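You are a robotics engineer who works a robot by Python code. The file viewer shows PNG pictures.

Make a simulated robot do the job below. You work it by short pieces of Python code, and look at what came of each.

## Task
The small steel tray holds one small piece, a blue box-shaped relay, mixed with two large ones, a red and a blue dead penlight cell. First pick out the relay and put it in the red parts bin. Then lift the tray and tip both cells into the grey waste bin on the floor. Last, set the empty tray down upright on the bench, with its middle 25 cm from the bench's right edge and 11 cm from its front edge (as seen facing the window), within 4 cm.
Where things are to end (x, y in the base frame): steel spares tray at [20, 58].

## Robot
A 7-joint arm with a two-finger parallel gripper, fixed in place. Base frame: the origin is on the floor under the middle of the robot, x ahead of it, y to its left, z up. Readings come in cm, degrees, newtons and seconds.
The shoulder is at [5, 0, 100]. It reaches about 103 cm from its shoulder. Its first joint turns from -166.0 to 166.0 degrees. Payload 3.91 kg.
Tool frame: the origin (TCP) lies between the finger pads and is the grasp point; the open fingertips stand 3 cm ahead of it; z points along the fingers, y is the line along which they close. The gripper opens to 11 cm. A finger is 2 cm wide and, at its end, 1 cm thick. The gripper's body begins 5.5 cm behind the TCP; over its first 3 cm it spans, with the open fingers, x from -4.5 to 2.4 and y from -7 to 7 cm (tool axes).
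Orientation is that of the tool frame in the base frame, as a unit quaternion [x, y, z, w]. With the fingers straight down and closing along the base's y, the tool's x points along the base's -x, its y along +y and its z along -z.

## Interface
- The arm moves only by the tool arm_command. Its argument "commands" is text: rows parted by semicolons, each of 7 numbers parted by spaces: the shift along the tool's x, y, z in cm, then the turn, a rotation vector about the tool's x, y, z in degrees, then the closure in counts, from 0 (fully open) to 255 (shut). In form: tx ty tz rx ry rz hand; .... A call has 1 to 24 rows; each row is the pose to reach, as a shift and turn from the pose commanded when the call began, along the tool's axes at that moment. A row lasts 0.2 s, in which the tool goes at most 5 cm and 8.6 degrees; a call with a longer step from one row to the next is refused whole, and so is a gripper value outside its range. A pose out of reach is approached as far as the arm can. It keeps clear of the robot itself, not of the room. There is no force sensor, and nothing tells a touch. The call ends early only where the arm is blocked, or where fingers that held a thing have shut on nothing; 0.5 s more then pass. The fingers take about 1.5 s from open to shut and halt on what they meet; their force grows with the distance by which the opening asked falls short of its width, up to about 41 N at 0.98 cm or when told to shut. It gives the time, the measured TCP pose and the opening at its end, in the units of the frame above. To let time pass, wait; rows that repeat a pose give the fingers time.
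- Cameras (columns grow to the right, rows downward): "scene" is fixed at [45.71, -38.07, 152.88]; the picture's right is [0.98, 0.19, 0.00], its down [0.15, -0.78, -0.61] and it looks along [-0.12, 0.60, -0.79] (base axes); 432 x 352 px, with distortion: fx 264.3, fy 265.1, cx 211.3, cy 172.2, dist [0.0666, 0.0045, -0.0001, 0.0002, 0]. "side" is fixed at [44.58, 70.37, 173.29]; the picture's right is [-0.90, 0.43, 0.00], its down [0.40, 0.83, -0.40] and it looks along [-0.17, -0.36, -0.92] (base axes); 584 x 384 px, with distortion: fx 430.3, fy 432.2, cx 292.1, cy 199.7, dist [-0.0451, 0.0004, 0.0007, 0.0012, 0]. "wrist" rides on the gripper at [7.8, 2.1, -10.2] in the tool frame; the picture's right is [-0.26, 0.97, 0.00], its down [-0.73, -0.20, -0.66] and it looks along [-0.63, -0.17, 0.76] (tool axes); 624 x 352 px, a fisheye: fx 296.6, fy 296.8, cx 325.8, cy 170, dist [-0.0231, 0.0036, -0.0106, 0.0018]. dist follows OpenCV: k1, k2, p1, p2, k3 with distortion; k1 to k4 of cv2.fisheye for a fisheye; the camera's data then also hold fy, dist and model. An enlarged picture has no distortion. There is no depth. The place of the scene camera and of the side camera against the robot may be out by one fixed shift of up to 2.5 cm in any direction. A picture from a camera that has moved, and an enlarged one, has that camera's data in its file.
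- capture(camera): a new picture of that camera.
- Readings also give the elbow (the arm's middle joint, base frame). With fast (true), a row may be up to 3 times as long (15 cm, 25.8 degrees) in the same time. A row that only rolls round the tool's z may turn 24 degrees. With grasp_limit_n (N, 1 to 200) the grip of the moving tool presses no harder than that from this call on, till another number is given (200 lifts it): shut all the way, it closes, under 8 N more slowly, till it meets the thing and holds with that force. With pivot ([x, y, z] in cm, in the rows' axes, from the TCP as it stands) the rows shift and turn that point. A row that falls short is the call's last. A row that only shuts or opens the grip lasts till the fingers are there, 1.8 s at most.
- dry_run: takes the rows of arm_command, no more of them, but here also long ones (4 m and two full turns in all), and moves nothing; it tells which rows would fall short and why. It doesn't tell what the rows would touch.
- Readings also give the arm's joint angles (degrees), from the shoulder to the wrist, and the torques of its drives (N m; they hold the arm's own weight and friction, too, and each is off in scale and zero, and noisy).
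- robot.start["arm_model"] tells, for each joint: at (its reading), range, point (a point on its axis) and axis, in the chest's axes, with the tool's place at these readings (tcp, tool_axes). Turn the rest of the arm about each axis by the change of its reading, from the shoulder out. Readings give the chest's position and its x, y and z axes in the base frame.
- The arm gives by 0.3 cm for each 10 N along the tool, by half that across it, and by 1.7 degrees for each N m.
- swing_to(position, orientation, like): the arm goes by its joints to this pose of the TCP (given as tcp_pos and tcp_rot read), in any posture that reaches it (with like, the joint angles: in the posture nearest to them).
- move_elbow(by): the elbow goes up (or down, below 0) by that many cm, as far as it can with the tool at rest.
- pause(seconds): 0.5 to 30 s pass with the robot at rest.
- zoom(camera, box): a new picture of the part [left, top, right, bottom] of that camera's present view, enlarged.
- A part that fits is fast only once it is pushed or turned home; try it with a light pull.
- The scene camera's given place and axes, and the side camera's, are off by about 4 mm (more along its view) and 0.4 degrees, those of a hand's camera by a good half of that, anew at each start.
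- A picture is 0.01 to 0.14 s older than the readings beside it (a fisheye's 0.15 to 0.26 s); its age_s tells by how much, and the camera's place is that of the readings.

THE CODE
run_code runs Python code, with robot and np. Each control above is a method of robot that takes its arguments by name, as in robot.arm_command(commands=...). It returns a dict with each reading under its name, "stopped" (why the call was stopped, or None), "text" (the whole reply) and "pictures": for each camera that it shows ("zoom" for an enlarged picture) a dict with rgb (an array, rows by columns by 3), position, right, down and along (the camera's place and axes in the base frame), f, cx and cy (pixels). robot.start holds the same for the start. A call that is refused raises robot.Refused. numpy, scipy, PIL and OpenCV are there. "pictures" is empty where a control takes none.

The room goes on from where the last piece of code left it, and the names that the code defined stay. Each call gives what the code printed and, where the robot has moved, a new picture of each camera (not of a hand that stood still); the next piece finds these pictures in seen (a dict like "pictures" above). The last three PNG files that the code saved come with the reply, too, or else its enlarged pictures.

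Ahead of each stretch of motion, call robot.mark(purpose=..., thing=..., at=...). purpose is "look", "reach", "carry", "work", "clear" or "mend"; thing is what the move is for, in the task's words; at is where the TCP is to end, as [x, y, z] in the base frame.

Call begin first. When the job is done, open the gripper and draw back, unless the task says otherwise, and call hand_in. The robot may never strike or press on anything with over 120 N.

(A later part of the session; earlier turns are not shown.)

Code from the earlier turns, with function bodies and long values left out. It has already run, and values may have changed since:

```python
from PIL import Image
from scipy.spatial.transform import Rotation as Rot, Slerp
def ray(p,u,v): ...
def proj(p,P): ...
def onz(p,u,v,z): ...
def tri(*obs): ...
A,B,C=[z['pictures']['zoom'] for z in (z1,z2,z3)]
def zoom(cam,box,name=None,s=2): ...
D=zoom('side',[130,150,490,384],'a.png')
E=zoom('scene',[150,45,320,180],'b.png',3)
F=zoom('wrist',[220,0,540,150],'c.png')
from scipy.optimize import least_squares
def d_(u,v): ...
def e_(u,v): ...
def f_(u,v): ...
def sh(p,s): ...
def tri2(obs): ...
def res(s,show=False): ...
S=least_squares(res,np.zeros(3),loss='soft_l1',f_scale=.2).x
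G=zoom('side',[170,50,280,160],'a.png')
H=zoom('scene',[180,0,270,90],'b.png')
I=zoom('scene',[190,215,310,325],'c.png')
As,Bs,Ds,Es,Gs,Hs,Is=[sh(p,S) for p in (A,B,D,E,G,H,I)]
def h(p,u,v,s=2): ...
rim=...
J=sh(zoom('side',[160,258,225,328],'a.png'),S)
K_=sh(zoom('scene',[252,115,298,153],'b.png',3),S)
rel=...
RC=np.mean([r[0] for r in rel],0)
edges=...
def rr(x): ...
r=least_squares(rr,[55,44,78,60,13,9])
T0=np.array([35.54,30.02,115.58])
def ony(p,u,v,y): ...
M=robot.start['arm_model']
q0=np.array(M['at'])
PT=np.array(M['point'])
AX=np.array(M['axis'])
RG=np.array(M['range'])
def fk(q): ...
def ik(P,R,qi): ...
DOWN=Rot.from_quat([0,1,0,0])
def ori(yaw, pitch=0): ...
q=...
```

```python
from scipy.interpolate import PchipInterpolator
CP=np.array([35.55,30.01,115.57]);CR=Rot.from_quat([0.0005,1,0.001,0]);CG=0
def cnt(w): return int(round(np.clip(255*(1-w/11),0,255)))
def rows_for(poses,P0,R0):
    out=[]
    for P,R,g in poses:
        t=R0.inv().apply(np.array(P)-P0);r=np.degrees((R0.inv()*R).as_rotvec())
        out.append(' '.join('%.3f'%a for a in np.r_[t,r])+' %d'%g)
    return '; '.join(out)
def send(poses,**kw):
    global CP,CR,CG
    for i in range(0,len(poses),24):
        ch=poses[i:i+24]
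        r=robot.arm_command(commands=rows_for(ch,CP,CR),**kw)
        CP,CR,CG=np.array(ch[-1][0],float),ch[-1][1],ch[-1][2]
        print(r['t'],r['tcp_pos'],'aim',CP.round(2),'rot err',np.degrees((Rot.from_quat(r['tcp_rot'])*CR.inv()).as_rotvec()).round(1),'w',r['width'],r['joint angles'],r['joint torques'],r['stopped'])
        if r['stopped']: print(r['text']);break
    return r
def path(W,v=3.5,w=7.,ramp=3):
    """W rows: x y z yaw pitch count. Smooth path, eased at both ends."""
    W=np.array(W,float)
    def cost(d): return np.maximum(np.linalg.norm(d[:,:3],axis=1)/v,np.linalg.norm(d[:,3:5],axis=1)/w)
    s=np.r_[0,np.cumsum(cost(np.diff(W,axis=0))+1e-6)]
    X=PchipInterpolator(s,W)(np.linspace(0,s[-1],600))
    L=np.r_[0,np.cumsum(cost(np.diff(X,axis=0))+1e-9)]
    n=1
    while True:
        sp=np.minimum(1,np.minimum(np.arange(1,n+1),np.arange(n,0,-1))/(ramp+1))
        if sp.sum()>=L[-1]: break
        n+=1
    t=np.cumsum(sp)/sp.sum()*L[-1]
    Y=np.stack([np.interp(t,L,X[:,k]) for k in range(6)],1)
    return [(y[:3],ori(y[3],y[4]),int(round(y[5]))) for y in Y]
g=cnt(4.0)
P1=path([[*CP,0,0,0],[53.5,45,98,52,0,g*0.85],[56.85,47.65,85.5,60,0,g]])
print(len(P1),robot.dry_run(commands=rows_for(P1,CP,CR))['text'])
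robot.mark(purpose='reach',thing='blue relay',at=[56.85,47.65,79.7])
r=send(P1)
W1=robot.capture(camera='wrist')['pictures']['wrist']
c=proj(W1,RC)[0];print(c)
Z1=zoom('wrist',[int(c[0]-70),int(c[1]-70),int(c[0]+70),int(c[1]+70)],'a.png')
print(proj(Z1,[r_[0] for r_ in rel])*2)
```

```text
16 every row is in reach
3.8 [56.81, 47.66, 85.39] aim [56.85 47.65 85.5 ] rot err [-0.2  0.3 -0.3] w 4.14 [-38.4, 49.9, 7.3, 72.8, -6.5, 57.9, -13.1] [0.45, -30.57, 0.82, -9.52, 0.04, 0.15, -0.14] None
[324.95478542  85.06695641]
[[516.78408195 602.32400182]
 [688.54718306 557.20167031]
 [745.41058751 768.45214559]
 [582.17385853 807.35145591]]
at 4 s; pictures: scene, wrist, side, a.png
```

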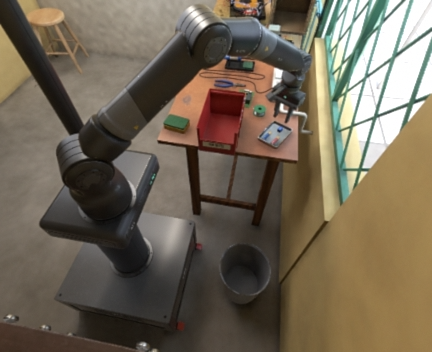

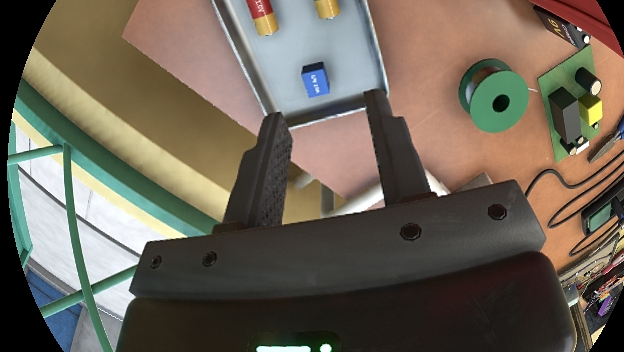

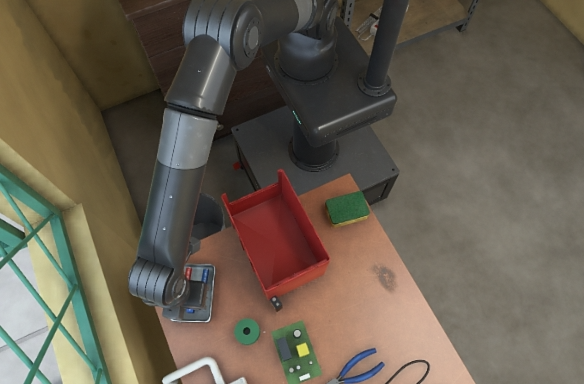

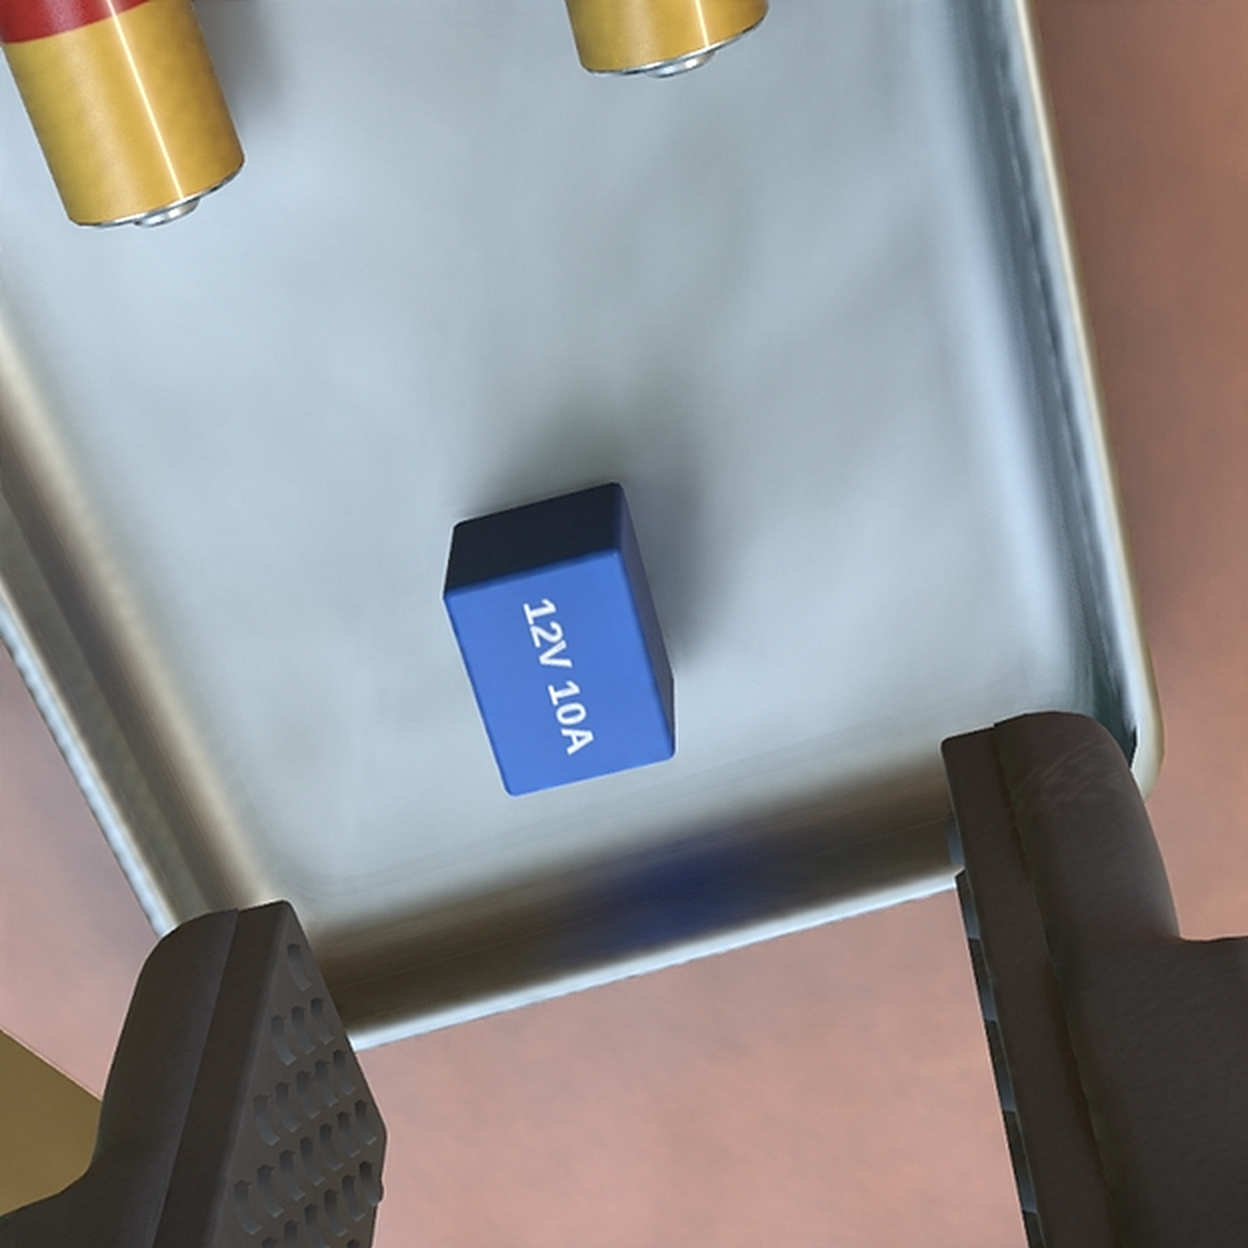

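```python
TP=np.array(r['tcp_pos']);TR=Rot.from_quat(r['tcp_rot'])
def tool(P): return TR.inv().apply(P-TP)
print('tips px',proj(Z1,[TP+TR.apply(a) for a in [(1,-2.07,3),(1,2.07,3),(-1,-2.07,3)]])*2)
for q in [(288,901),(942,738),(386,1135)]: print('tip',tool(onz(*h(Z1,*q),TP[2]-3)).round(2))
cs=[(444,594),(620,549),(676,756),(510,798)]
for z in (77.3,77.8):
    Q=np.array([onz(*h(Z1,*q),z) for q in cs]);print(z,Q.round(2).tolist(),Q.mean(0).round(2),tool(Q.mean(0)).round(2),[np.linalg.norm(Q[i]-Q[i-1]).round(2) for i in range(4)])
for a,b,c in zip([(531,494),(602,498),(589,594),(516,589)],[(800,423),(720,378),(790,315),(868,359)],cs):
    print(tri(h(J,*a),h(Z1,*c)),tri(h(K_,*b,3),h(Z1,*c)))
print('spool',tri((W1,501,103),f_(913,600)),tri((W1,501,103),(As,487,342)))
e2={'-u':[h(C,310,515),h(C,200,790)],
'+u':[h(Z1,400,1034),h(Z1,930,889)],
'+v':[h(C,450,435),h(C,950,555),h(Z1,1025,20),h(Z1,1140,660)],
'-v':[h(C,250,897),h(C,620,972),h(Z1,10,635),h(Z1,160,915)]}
edges0=edges;edges=e2
x=least_squares(rr,[55,44,78,60,13,9]);print(x.x,np.round(x.fun,2))
L1=sh(zoom('scene',[255,85,315,152],'a.png',3),S)
print(proj(L1,[TP+TR.apply(a) for a in [(1,-2.07,3),(1,2.07,3),(-1,2.07,3)]])*3)
```

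```text
tips px [[ 293.78348294  917.28443761]
 [ 918.1807851   768.2962821 ]
 [ 392.88429649 1157.34452923]]
tip [ 1.13 -2.07  3.  ]
tip [1.16 2.24 3.01]
tip [-0.79 -2.05  2.99]
77.3 [[57.55, 46.14, 77.3], [56.27, 46.9, 77.3], [57.21, 48.51, 77.3], [58.51, 47.76, 77.3]] [57.39 47.33 77.3 ] [-0.05 -0.69  8.09] [np.float64(1.88), np.float64(1.49), np.float64(1.86), np.float64(1.5)]
77.8 [[57.38, 46.03, 77.8], [56.13, 46.77, 77.8], [57.04, 48.33, 77.8], [58.31, 47.61, 77.8]] [57.21 47.18 77.8 ] [ 0.17 -0.61  7.59] [np.float64(1.83), np.float64(1.45), np.float64(1.81), np.float64(1.46)]
(array([57.28, 46.23, 77.33]), [0.27, 0.27]) (array([57.04, 45.85, 78.48]), [0.1, 0.1])
(array([56.01, 46.96, 77.31]), [0.26, 0.26]) (array([55.84, 46.56, 78.48]), [0.09, 0.09])
(array([56.95, 48.6 , 77.22]), [0.29, 0.29]) (array([56.76, 48.06, 78.53]), [0.05, 0.05])
(array([58.22, 47.86, 77.3 ]), [0.29, 0.29]) (array([57.94, 47.35, 78.52]), [0.07, 0.07])
spool (array([47.84, 58.06, 77.43]), [0.16, 0.16]) (array([47.68, 57.61, 77.68]), [0.16, 0.16])
[55.93757173 44.84925473 76.20838646 61.89751813 12.74129012  9.18924988] [ 0.05 -0.05  0.02 -0.02 -0.05 -0.02  0.01  0.06 -0.13 -0.23  0.22  0.14]
[[659.05760011 597.15396115]
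 [517.7227769  523.13839273]
 [560.52872454 483.82390492]]
at 4 s; pictures: a.png
```

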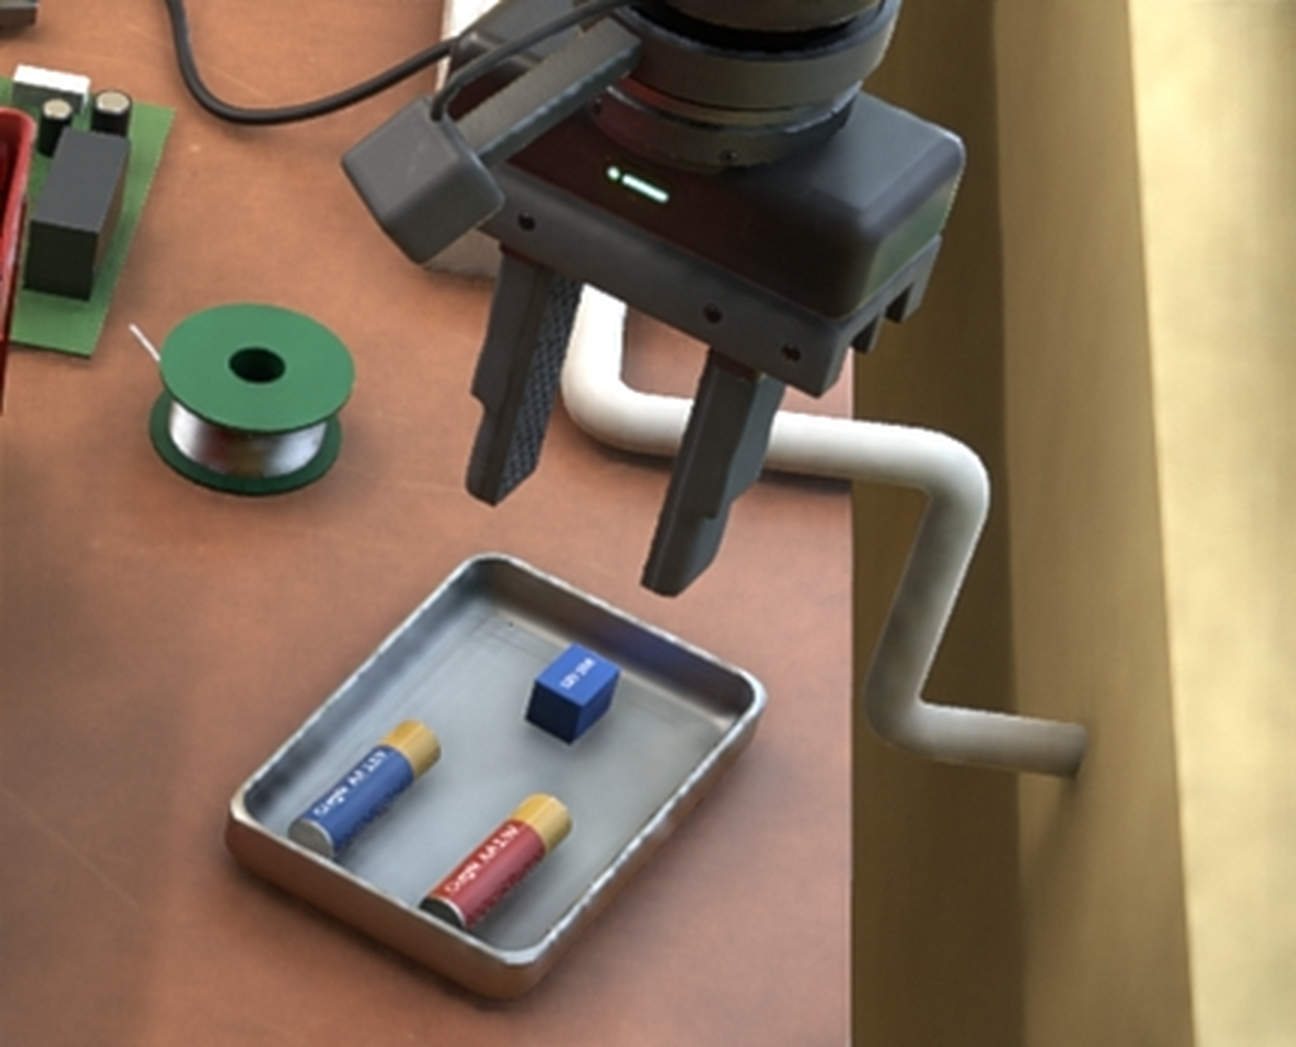

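```python
Z2=zoom('wrist',[450,20,615,170],'a.png')
Z3=zoom('wrist',[110,0,360,200],'b.png')
L2=sh(zoom('side',[125,245,235,335],'c.png'),S)
```

```text
at 4 s; pictures: a.png, b.png, c.png
```

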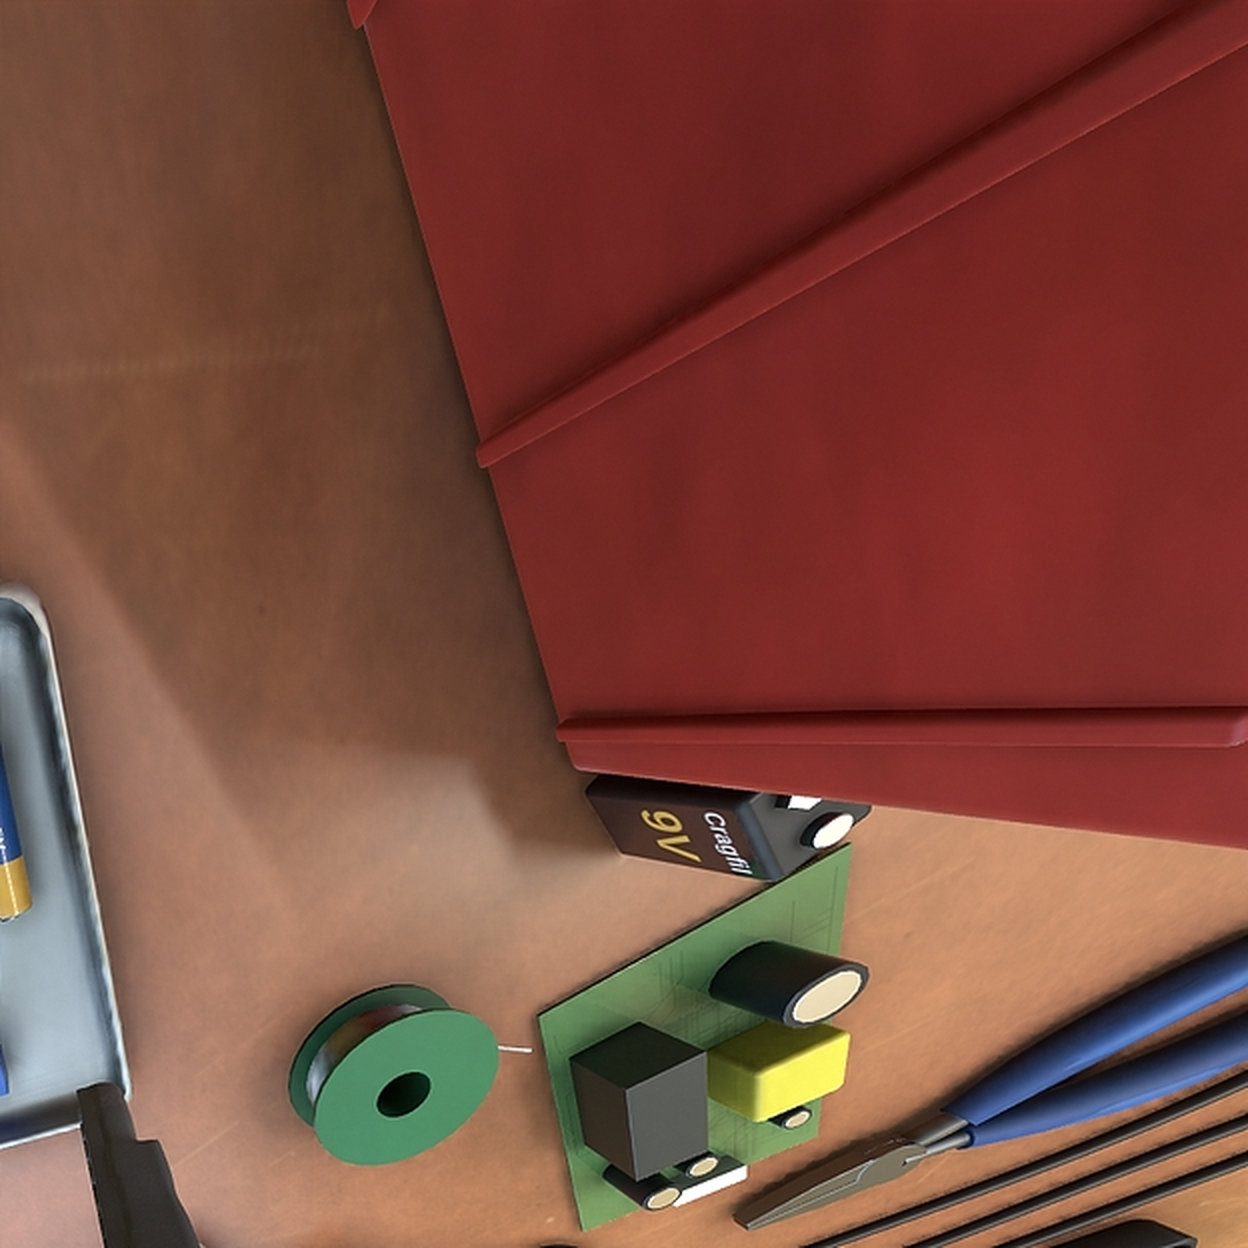

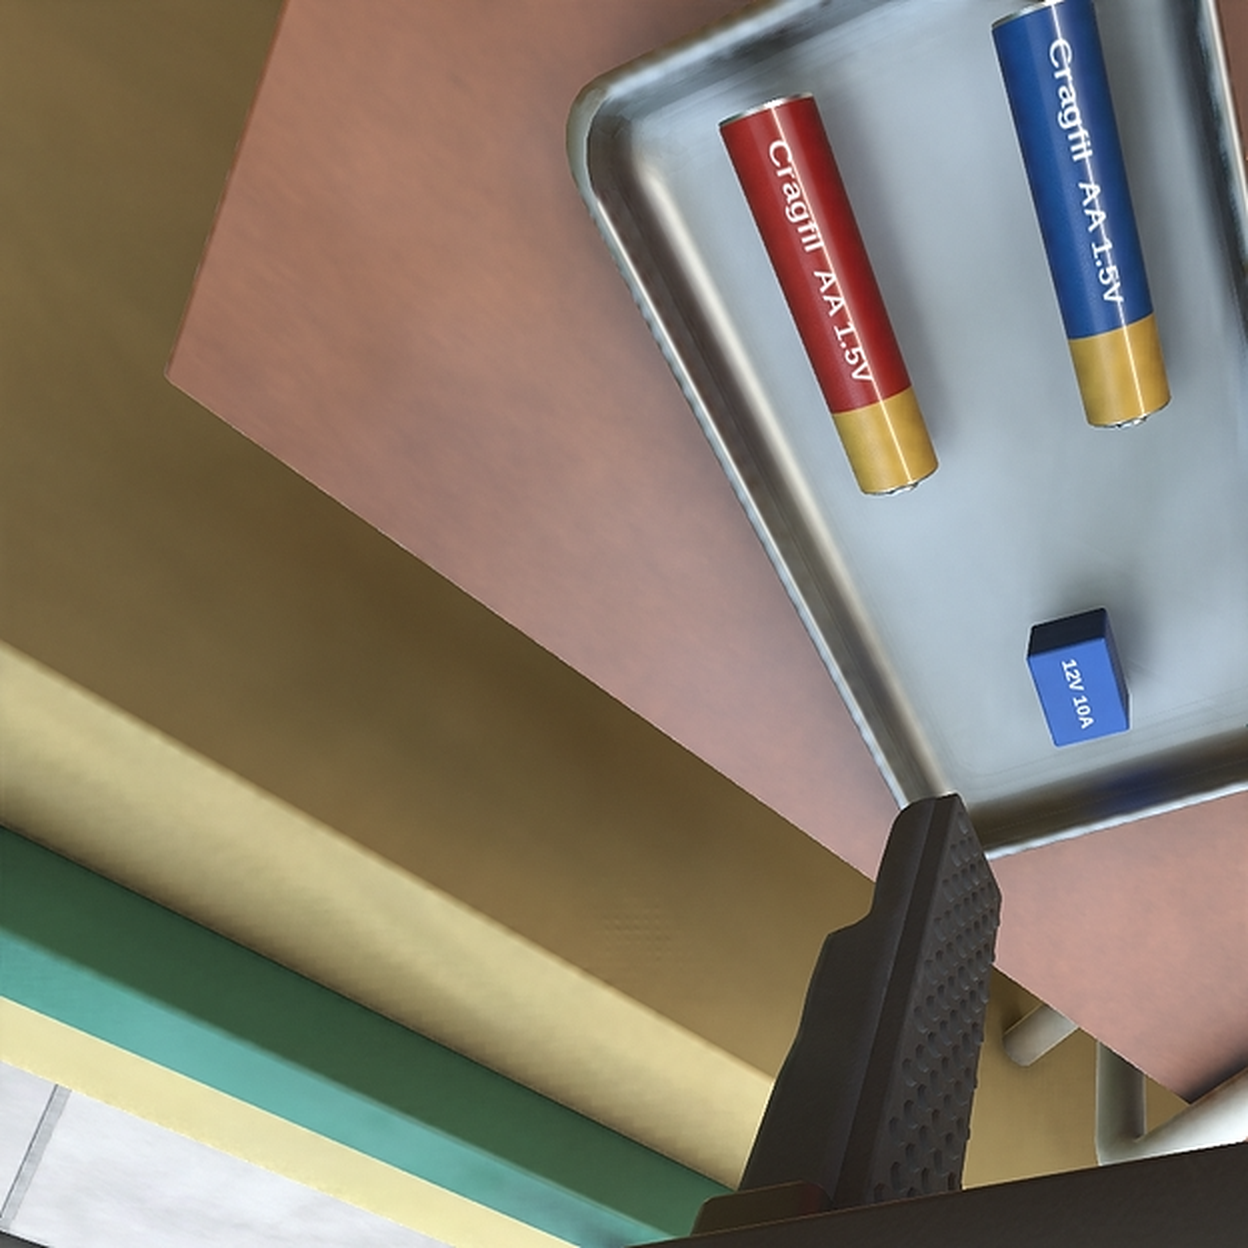

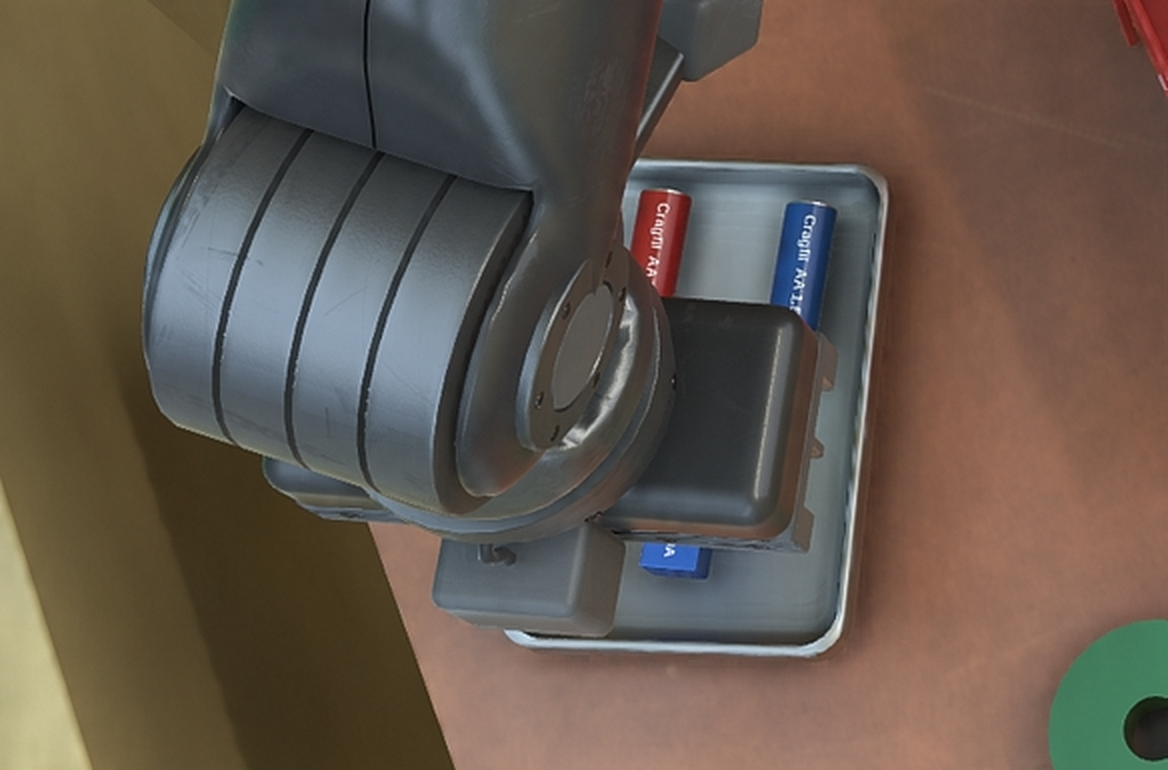

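```python
R0_=Rot.from_quat(robot.start['tcp_rot'])
SP=robot.start['pictures']
def corr(p,kind,x,Rt=None):
    q=dict(p)
    if kind=='side': q['position']=SP['side']['position']+x[0:3]+x[3:6];dR=Rot.from_rotvec(np.radians(x[6:9]))
    elif kind=='scene': q['position']=SP['scene']['position']+x[0:3]+x[9:12];dR=Rot.from_rotvec(np.radians(x[12:15]))
    else: q['position']=p['position']+Rt.apply(x[15:18]);dR=Rot.from_rotvec(Rt.apply(np.radians(x[18:21])))
    for k in ('right','down','along'): q[k]=dR.apply(np.array(p[k]))
    return q
def sd(o): return (o,'side',None)
def sc(o): return (o,'scene',None)
def w0(o): return (o,'w',R0_)
TR1=TR;TP1=TP
def w1(o): return (o,'w',TR1)
OB={'corner':[sd(h(J,15,103)),sc((B,324,298)),w0(h(C,20,1221)),w1(h(Z3,167,377))],
'spool':[sd((A,487,342)),sc(h(L1,256,365,3)),w0(f_(913,600)),w1(h(Z2,404,1094))],
'cap':[sd(d_(542,593)),w0(f_(1080,347)),w1(h(Z2,827,996))],
'cap2':[sd(d_(523,712)),sc(h(L1,113,101,3)),w0(f_(1189,417)),w1(h(Z2,663,1197))],
'cap3':[sd(d_(545,703)),sc(h(L1,57,110,3)),w0(f_(1197,375)),w1(h(Z2,703,1165))],
'cap4':[sd(d_(586,688)),sc(e_(699,359)),w0(f_(1226,296)),w1(h(Z2,796,1119))],
'redC':[sd(h(J,545,126)),sc(h(K_,574,742,3)),w0(h(C,287,757)),w1(h(Z3,780,153))],
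'blueC':[sd(h(J,734,143)),sc(h(K_,343,606,3)),w0(h(C,391,547)),w1(h(Z3,1060,54))],
'rel0':[sd(h(J,531,494)),sc(h(K_,800,423,3)),w1(h(Z1,444,594))],
'rel1':[sd(h(J,602,498)),sc(h(K_,720,378,3)),w1(h(Z1,620,549))],
'rel2':[sd(h(J,589,594)),sc(h(K_,790,315,3)),w1(h(Z1,676,756))],
'rel3':[sd(h(J,516,589)),sc(h(K_,868,359,3)),w1(h(Z1,510,798))],
'relb':[sd(h(J,618,513)),sc(h(K_,701,446,3)),w1(h(Z1,622,482))],
'bin1':[sd(d_(440,459)),sc(e_(731,368)),w0(f_(965,526))],
'bin2':[sd(d_(302,150)),sc(e_(671,676)),w0(f_(397,678))],
'bin3':[sd(d_(494,71)),sc(e_(358,630)),w0(f_(299,244))],
'bin4':[sd(d_(648,358)),sc(e_(455,337))],
'binf1':[sc(e_(463,517)),w0(f_(858,70))],
'binf2':[sd(d_(494,150)),w0(f_(329,266))],
'corner2':[sd(d_(709,83)),sc(e_(55,726))],
'pcb':[sd(d_(459,589)),sc(h(L1,92,356,3)),w1(h(Z2,538,1016))],
'tipA':[sc(h(L1,641,582,3)),w1(h(Z1,288,901))],
'tipB':[sc(h(L1,495,506,3)),w1(h(Z1,942,738))],
'screw1':[sc(h(L1,526,221,3)),w1((W1,410.5,231))],
'screw2':[sc(h(L1,712,314,3)),w1((W1,209.5,259))],
'tipS':[sc(h(H,391,629))],
'tipD':[sd(h(G,728,714))],
}
known={'tipA':(TP1+TR1.apply([.97,-2.07,3]),.06),'tipB':(TP1+TR1.apply([.97,2.07,3]),.06),'tipS':(np.array([35.54,23.6,112.6]),.12),'tipD':(np.array([35.54,36.45,112.6]),.12)}
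names=list(OB)
sig=np.r_[[1.5]*3,[.3]*3,[.3]*3,[.3]*3,[.3]*3,[.2]*3,[.2]*3]
def ba(x):
    r=[x[:21]/sig]
    for i,n in enumerate(names):
        P=x[21+3*i:24+3*i]
        for (p,u,v),k,Rt in OB[n]:
            o,d=ray(corr(p,k,x,Rt),u,v);L=np.linalg.norm(P-o)
            r.append(np.cross(P-o,d)/(0.03+0.0004*L))
        if n in known: r.append((P-known[n][0])/known[n][1])
    return np.concatenate(r)
x0=np.r_[S,np.zeros(18)]
x0=np.r_[x0,np.concatenate([known[n][0] if n in known else tri2([(corr(o[0],k,x0,Rt),o[1],o[2]) for o,k,Rt in OB[n]])[0] for n in names])]
sol=least_squares(ba,x0,loss='soft_l1');X=sol.x
print(X[:21].round(2).reshape(-1,3),sol.cost,np.abs(sol.fun).max())
sdv=np.sqrt(np.diag(np.linalg.inv(sol.jac.T@sol.jac)))
PP={n:X[21+3*i:24+3*i] for i,n in enumerate(names)}
for i,n in enumerate(names): print(n,PP[n].round(2),sdv[21+3*i:24+3*i].round(2))
Jc,Kc,Cc,Z1c=corr(J,'side',X),corr(K_,'scene',X),corr(C,'w',X,R0_),corr(Z1,'w',X,TR1)
mp={id(J):Jc,id(K_):Kc,id(C):Cc,id(Z1):Z1c}
edges={k:[(mp[id(o[0])],o[1],o[2]) for o in edges0[k]+e2[k]] for k in edges0}
x=least_squares(rr,[55,44,78,60,13,9]);print(x.x,np.round(x.fun,2))
print(np.mean([PP['rel%d'%i] for i in range(4)],0))
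```

```text
[[-0.48  1.26  1.45]
 [ 0.01  0.04 -0.19]
 [ 0.01 -0.01 -0.13]
 [-0.03 -0.    0.27]
 [-0.67 -0.21  0.26]
 [-0.13 -0.06  0.09]
 [ 0.36 -0.4   0.12]] 18.030853333780048 2.23536521141766
corner [65.11 32.98 75.62] [0.09 0.08 0.12]
spool [48.2  57.5  77.95] [0.06 0.07 0.12]
cap [38.58 62.69 78.24] [0.07 0.08 0.11]
cap2 [42.95 68.81 77.77] [0.07 0.09 0.11]
cap3 [41.38 68.94 77.19] [0.07 0.09 0.12]
cap4 [38.58 69.3  76.9 ] [0.07 0.09 0.12]
redC [54.84 39.09 77.45] [0.07 0.06 0.12]
blueC [51.39 41.14 77.44] [0.06 0.06 0.12]
rel0 [57.74 46.2  77.55] [0.07 0.06 0.13]
rel1 [56.48 46.94 77.56] [0.07 0.07 0.14]
rel2 [57.45 48.57 77.46] [0.07 0.07 0.13]
rel3 [58.71 47.82 77.49] [0.07 0.07 0.13]
relb [56.49 46.96 76.09] [0.07 0.06 0.14]
bin1 [41.36 53.55 88.2 ] [0.07 0.07 0.12]
bin2 [41.25 30.25 88.41] [0.07 0.07 0.13]
bin3 [26.59 30.38 88.33] [0.07 0.07 0.13]
bin4 [26.52 53.47 88.05] [0.08 0.09 0.14]
binf1 [27.09 52.88 76.31] [0.07 0.14 0.22]
binf2 [27.17 30.92 76.34] [0.08 0.09 0.28]
corner2 [ 8.92 32.88 75.73] [0.11 0.13 0.18]
pcb [43.56 59.71 75.74] [0.07 0.08 0.12]
tipA [58.21 45.74 82.4 ] [0.07 0.05 0.06]
tipB [54.5  47.86 82.4 ] [0.05 0.05 0.06]
screw1 [53.41 46.7  91.98] [0.11 0.25 0.2 ]
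screw2 [57.82 44.38 91.85] [0.1  0.07 0.1 ]
tipS [ 35.55  23.6  112.6 ] [0.09 0.11 0.1 ]
tipD [ 35.62  36.43 112.6 ] [0.1  0.1  0.11]
[55.8232933  44.35780262 77.33742701 62.36404043 12.82221752  8.81043172] [ 0.01  0.01 -0.03 -0.04  0.04 -0.02  0.04 -0.02  0.02 -0.   -0.06 -0.04
  0.04  0.03 -0.06  0.07  0.05 -0.07  0.01 -0.04  0.01 -0.04  0.04  0.03
  0.01 -0.04 -0.09  0.08  0.02 -0.02  0.02 -0.02  0.04 -0.01]
[57.59533976 47.38020144 77.51473654]
at 4 s; pictures: none, as the robot has not moved
```

```python
robot.mark(purpose='reach',thing='blue relay',at=[57.6,47.37,79.55])
P2=path([[*CP,60,0,g],[57.5,47.41,82,59.7,0,g],[57.6,47.37,79.55,59.6,0,g]],v=1.6,ramp=2)
P2.append((P2[-1][0],P2[-1][1],255))
r=send(P2,grasp_limit_n=15)
_=zoom('scene',[255,95,315,152],'a.png',2)
```

```text
8.2 [57.69, 47.35, 79.49] aim [57.6  47.37 79.55] rot err [-0.2  0.3  0.1] w 1.43 [-38.0, 55.0, 7.0, 72.2, -7.1, 53.4, -13.5] [-0.36, -32.03, 1.24, -8.78, 0.04, -0.01, -0.01] None
at 8 s; pictures: scene, wrist, side, a.png
```

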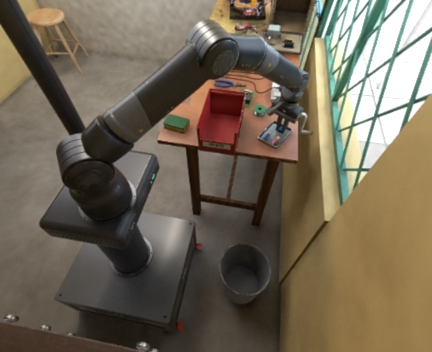

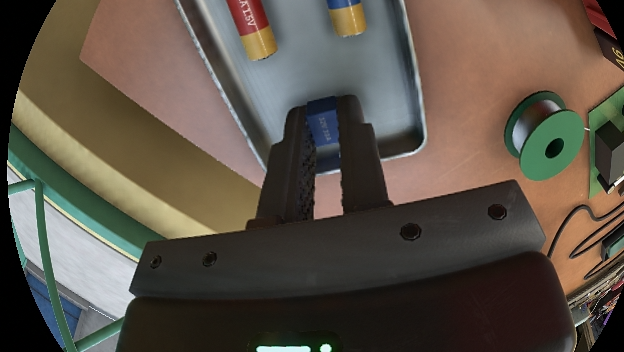

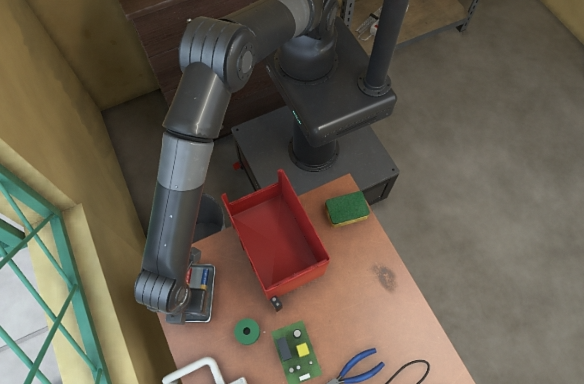

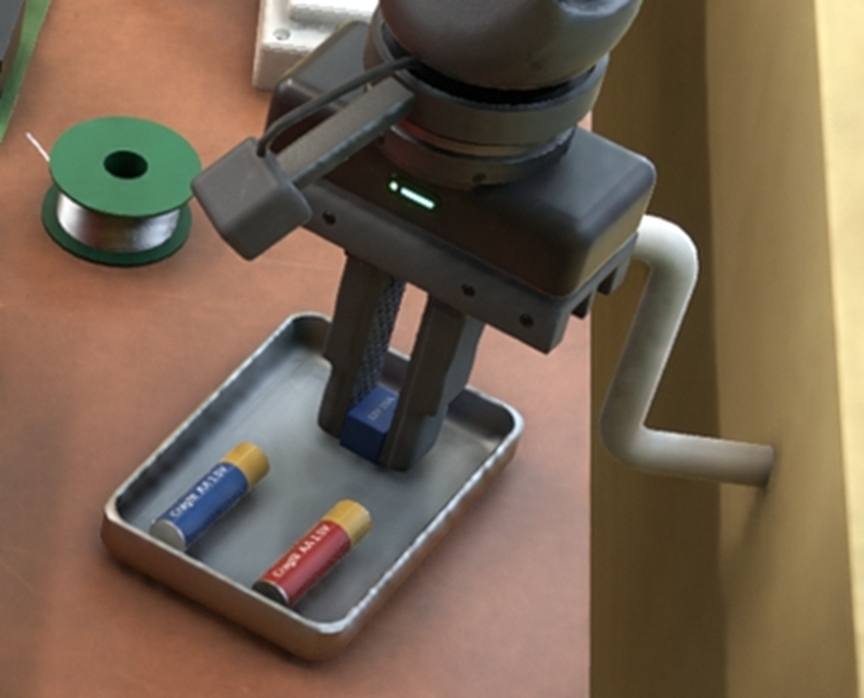

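```python
P3=path([[*CP,59.6,0,255],[57,47.2,86,58,0,255],[51,46,93.3,46,-3,255],[42,44,95.5,33,-6,255],[34.5,42.4,92.5,26,-8,255],[32.7,42,86,25,-8,255],[32.7,42,80.1,25,-8,255]],v=3.2)
print(len(P3));d=robot.dry_run(commands=rows_for(P3,CP,CR))['text'];print(d)
assert 'every row' in d
robot.mark(purpose='carry',thing='blue relay to the red parts bin',at=[32.7,42,80.1])
r=send(P3)
_=zoom('scene',[185,75,260,160],'a.png',2)
```

```text
18
every row is in reach
12.2 [32.76, 41.9, 80.2] aim [32.7 42.  80.1] rot err [0.1 0.  0.1] w 1.43 [-52.1, 35.6, 3.4, 111.6, 3.2, 39.9, 27.3] [-0.25, -24.33, 0.55, -6.26, 0.12, 0.15, -0.05] None
at 12 s; pictures: scene, wrist, side, a.png
```

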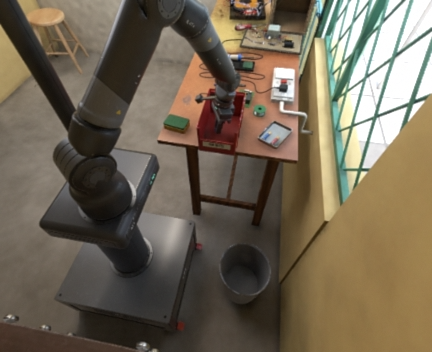

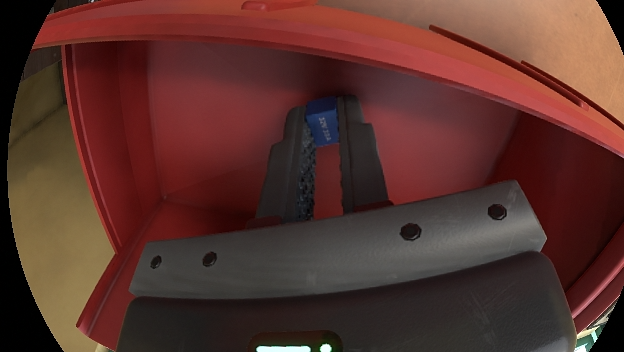

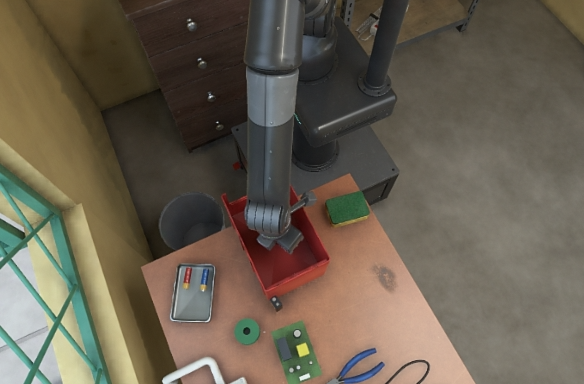

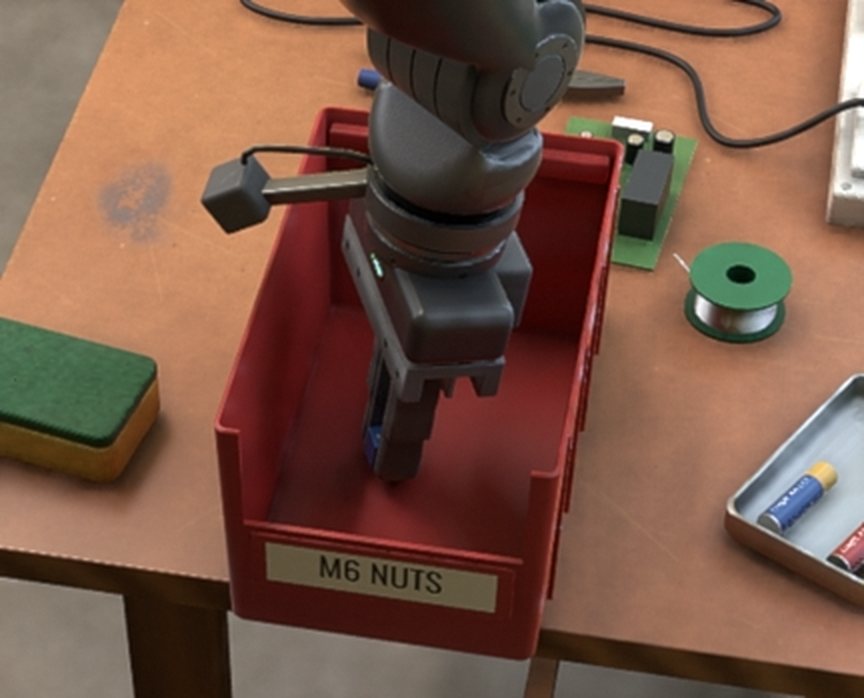

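```python
Ic,Dc,Fc,Ec=corr(I,'scene',X),corr(D,'side',X),corr(F,'w',X,R0_),corr(E,'scene',X)
mp2={id(Is):Ic,id(Ds):Dc,id(F):Fc}
rimc=[(mp2[id(o[0])],o[1],o[2]) for o in rim]
wb=least_squares(lambda x:[np.linalg.norm(onz(*o,x[2])[:2]-x[:2])-x[3] for o in rimc],[52,2,30,13]);print('waste',wb.x,np.abs(wb.fun).max());WB=wb.x
TC=np.array([55.82,44.36,76.45]);TY=62.4;AL=20
def uv(y): return np.array([np.cos(np.radians(y)),np.sin(np.radians(y)),0])
RGp=ori(TY,-AL);GP=TC+0.5*uv(TY)-RGp.apply([0,0,3]);print('grasp',GP)
LIP=RGp.inv().apply(np.r_[TC[:2],77.4]-6.4*uv(TY)-GP);MID=RGp.inv().apply(np.r_[TC[:2],75.65]-GP);print(LIP,MID)
for yaw in (45,62,75):
  for lz in (39,42):
    q=np.array([-24,62,-6,101,-14,33,-28.]);ps=[(np.array([33,42,96.]),ori(25,-8),0),(GP,RGp,0),(GP+[0,-30,6],RGp,0)]
    for th in (0,30,60,90,110,130):
        R=ori(yaw,th-AL);P=np.r_[WB[:2],lz]+2.5*uv(yaw)-R.apply(LIP);ps.append((P,R,0))
        q,e=ik(P,R,q)
    print(yaw,lz,P.round(1),q.round(0),round(e,2),fk(q)[2][[3,5]].round(0).tolist(),robot.dry_run(commands=rows_for(ps,CP,CR))['text'])
sc0=corr(SP['scene'],'scene',X);sd0=corr(SP['side'],'side',X);wr0=corr(SP['wrist'],'w',X,R0_)
print('chest corner',tri((sc0,157,155),(sd0,316,131)))
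print('drawers foot',onz(sd0,190,153,0),onz(wr0,186,42,0))
print('drawers top', [onz(sc0,150,350,z).round(0) for z in (70,90,110)])
print('chest',[onz(sc0,u,v,75).round(0) for u,v in [(157,155),(124,240),(40,222)]])
```

```text
waste [53.28029851  5.28989307 26.05485547 11.95390204] 0.28551881106276866
grasp [56.52701775 45.71240022 79.26907786]
[6.80879822e+00 4.07240202e-15 4.46723100e+00] [1.96230196e-01 2.02731670e-15 3.92276417e+00]
45 39 [50.4  2.4 43.9] [  27.  118.    6.   70.  -78. -107.  -10.] 0.0 [[37.0, -16.0, 77.0], [37.0, -11.0, 37.0]] every row is in reach
45 42 [50.4  2.4 46.9] [ 36. 115.  13.  77. -88. -99. -14.] 0.0 [[35.0, -21.0, 79.0], [37.0, -11.0, 40.0]] every row is in reach
62 39 [51.4  1.7 43.9] [  23.  118.    1.   60.  -85. -109.    2.] 0.06 [[37.0, -14.0, 77.0], [42.0, -15.0, 37.0]] every row is in reach
62 42 [51.4  1.7 46.9] [  40.  116.   18.   68. -109.  -93.    1.] 0.0 [[34.0, -22.0, 78.0], [42.0, -15.0, 40.0]] every row is in reach
75 39 [52.2  1.4 43.9] [  22.  118.    0.   53.  -94. -110.   10.] 0.9 [[38.0, -13.0, 77.0], [47.0, -17.0, 38.0]] would fall short: row 9 (row 9: joint 2, 7 at its end (1 is at the shoulder); short by 0.4 cm and 3.0 degrees; no clear posture reaches the last pose from here; it does with the tool turned by [1.0, 5.0, -14.0] degrees about the base axes)
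75 42 [52.2  1.4 46.9] [  31.  115.   11.   58. -109. -102.   10.] 0.0 [[37.0, -18.0, 79.0], [47.0, -17.0, 40.0]] every row is in reach
chest corner (array([13.2 , 20.93, 81.09]), [0.49, 0.49])
drawers foot [ 4.35884403e+01 -3.83916292e+01  2.84217094e-14] [ 42.5050841  -38.92483421   0.        ]
drawers top [array([ 29., -34.,  70.]), array([ 32., -35.,  90.]), array([ 36., -36., 110.])]
chest [array([11., 26., 75.]), array([ 12., -10.,  75.]), array([-16.,  -9.,  75.])]
at 12 s; pictures: scene, wrist, side
```

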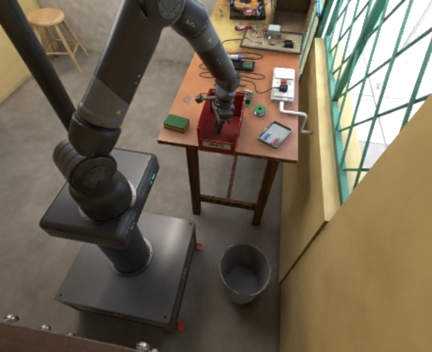

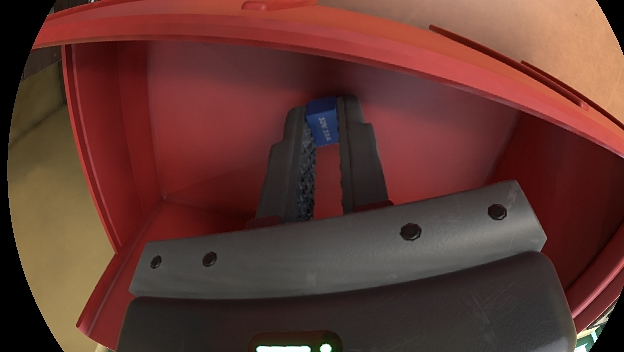

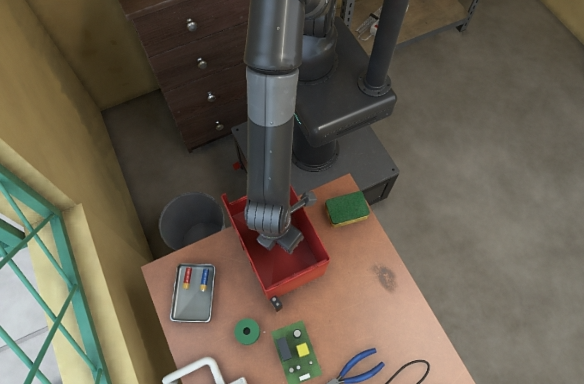

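```python
AL=28;TC=np.array([55.82,44.36,76.5])
RGp=ori(TY,-AL);GP=TC+0.3*uv(TY)-RGp.apply([0,0,3]);print('grasp',GP)
g=cnt(3.4)
Pa=[(CP,CR,g)]
Pb=path([[*CP,25,-8,g],[32.8,42,86,25,-8,g],[34.7,42.3,92.5,27,-9,g*.8],[42,43.5,95.5,38,-15,g*.45],[52.5,45.3,93.3,55,-24,g*.1],[GP[0],GP[1],85,TY,-AL,0]],v=3.4)
d=robot.dry_run(commands=rows_for(Pa+Pb+[(GP,RGp,0)],CP,CR))['text'];print(len(Pb),d)
assert 'every row' in d
robot.mark(purpose='clear',thing='blue relay',at=[float(a) for a in CP])
r=send(Pa)
assert r['width']>2.8
robot.mark(purpose='reach',thing='steel spares tray',at=[float(a) for a in GP])
r=send(Pb)
Z4=zoom('wrist',[180,0,460,220],'a.png')
_=zoom('scene',[190,85,315,160],'b.png',3)
```

```text
grasp [56.61150175 45.87400321 79.14884278]
16 every row is in reach
13.2 [32.76, 41.91, 80.16] aim [32.7 42.  80.1] rot err [0.1 0.  0.1] w 3.42 [-52.1, 35.6, 3.4, 111.6, 3.2, 39.8, 27.3] [0.15, -23.67, 0.49, -6.47, 0.14, 0.19, -0.07] None
17.0 [56.71, 46.04, 84.77] aim [56.61 45.87 85.  ] rot err [ 0.1  0.1 -0. ] w 10.77 [-42.1, 64.8, 5.1, 47.4, -12.5, 95.0, -15.1] [0.04, -34.75, 0.47, -9.03, -0.06, 0.56, -0.02] None
at 17 s; pictures: scene, wrist, side, a.png, b.png
```

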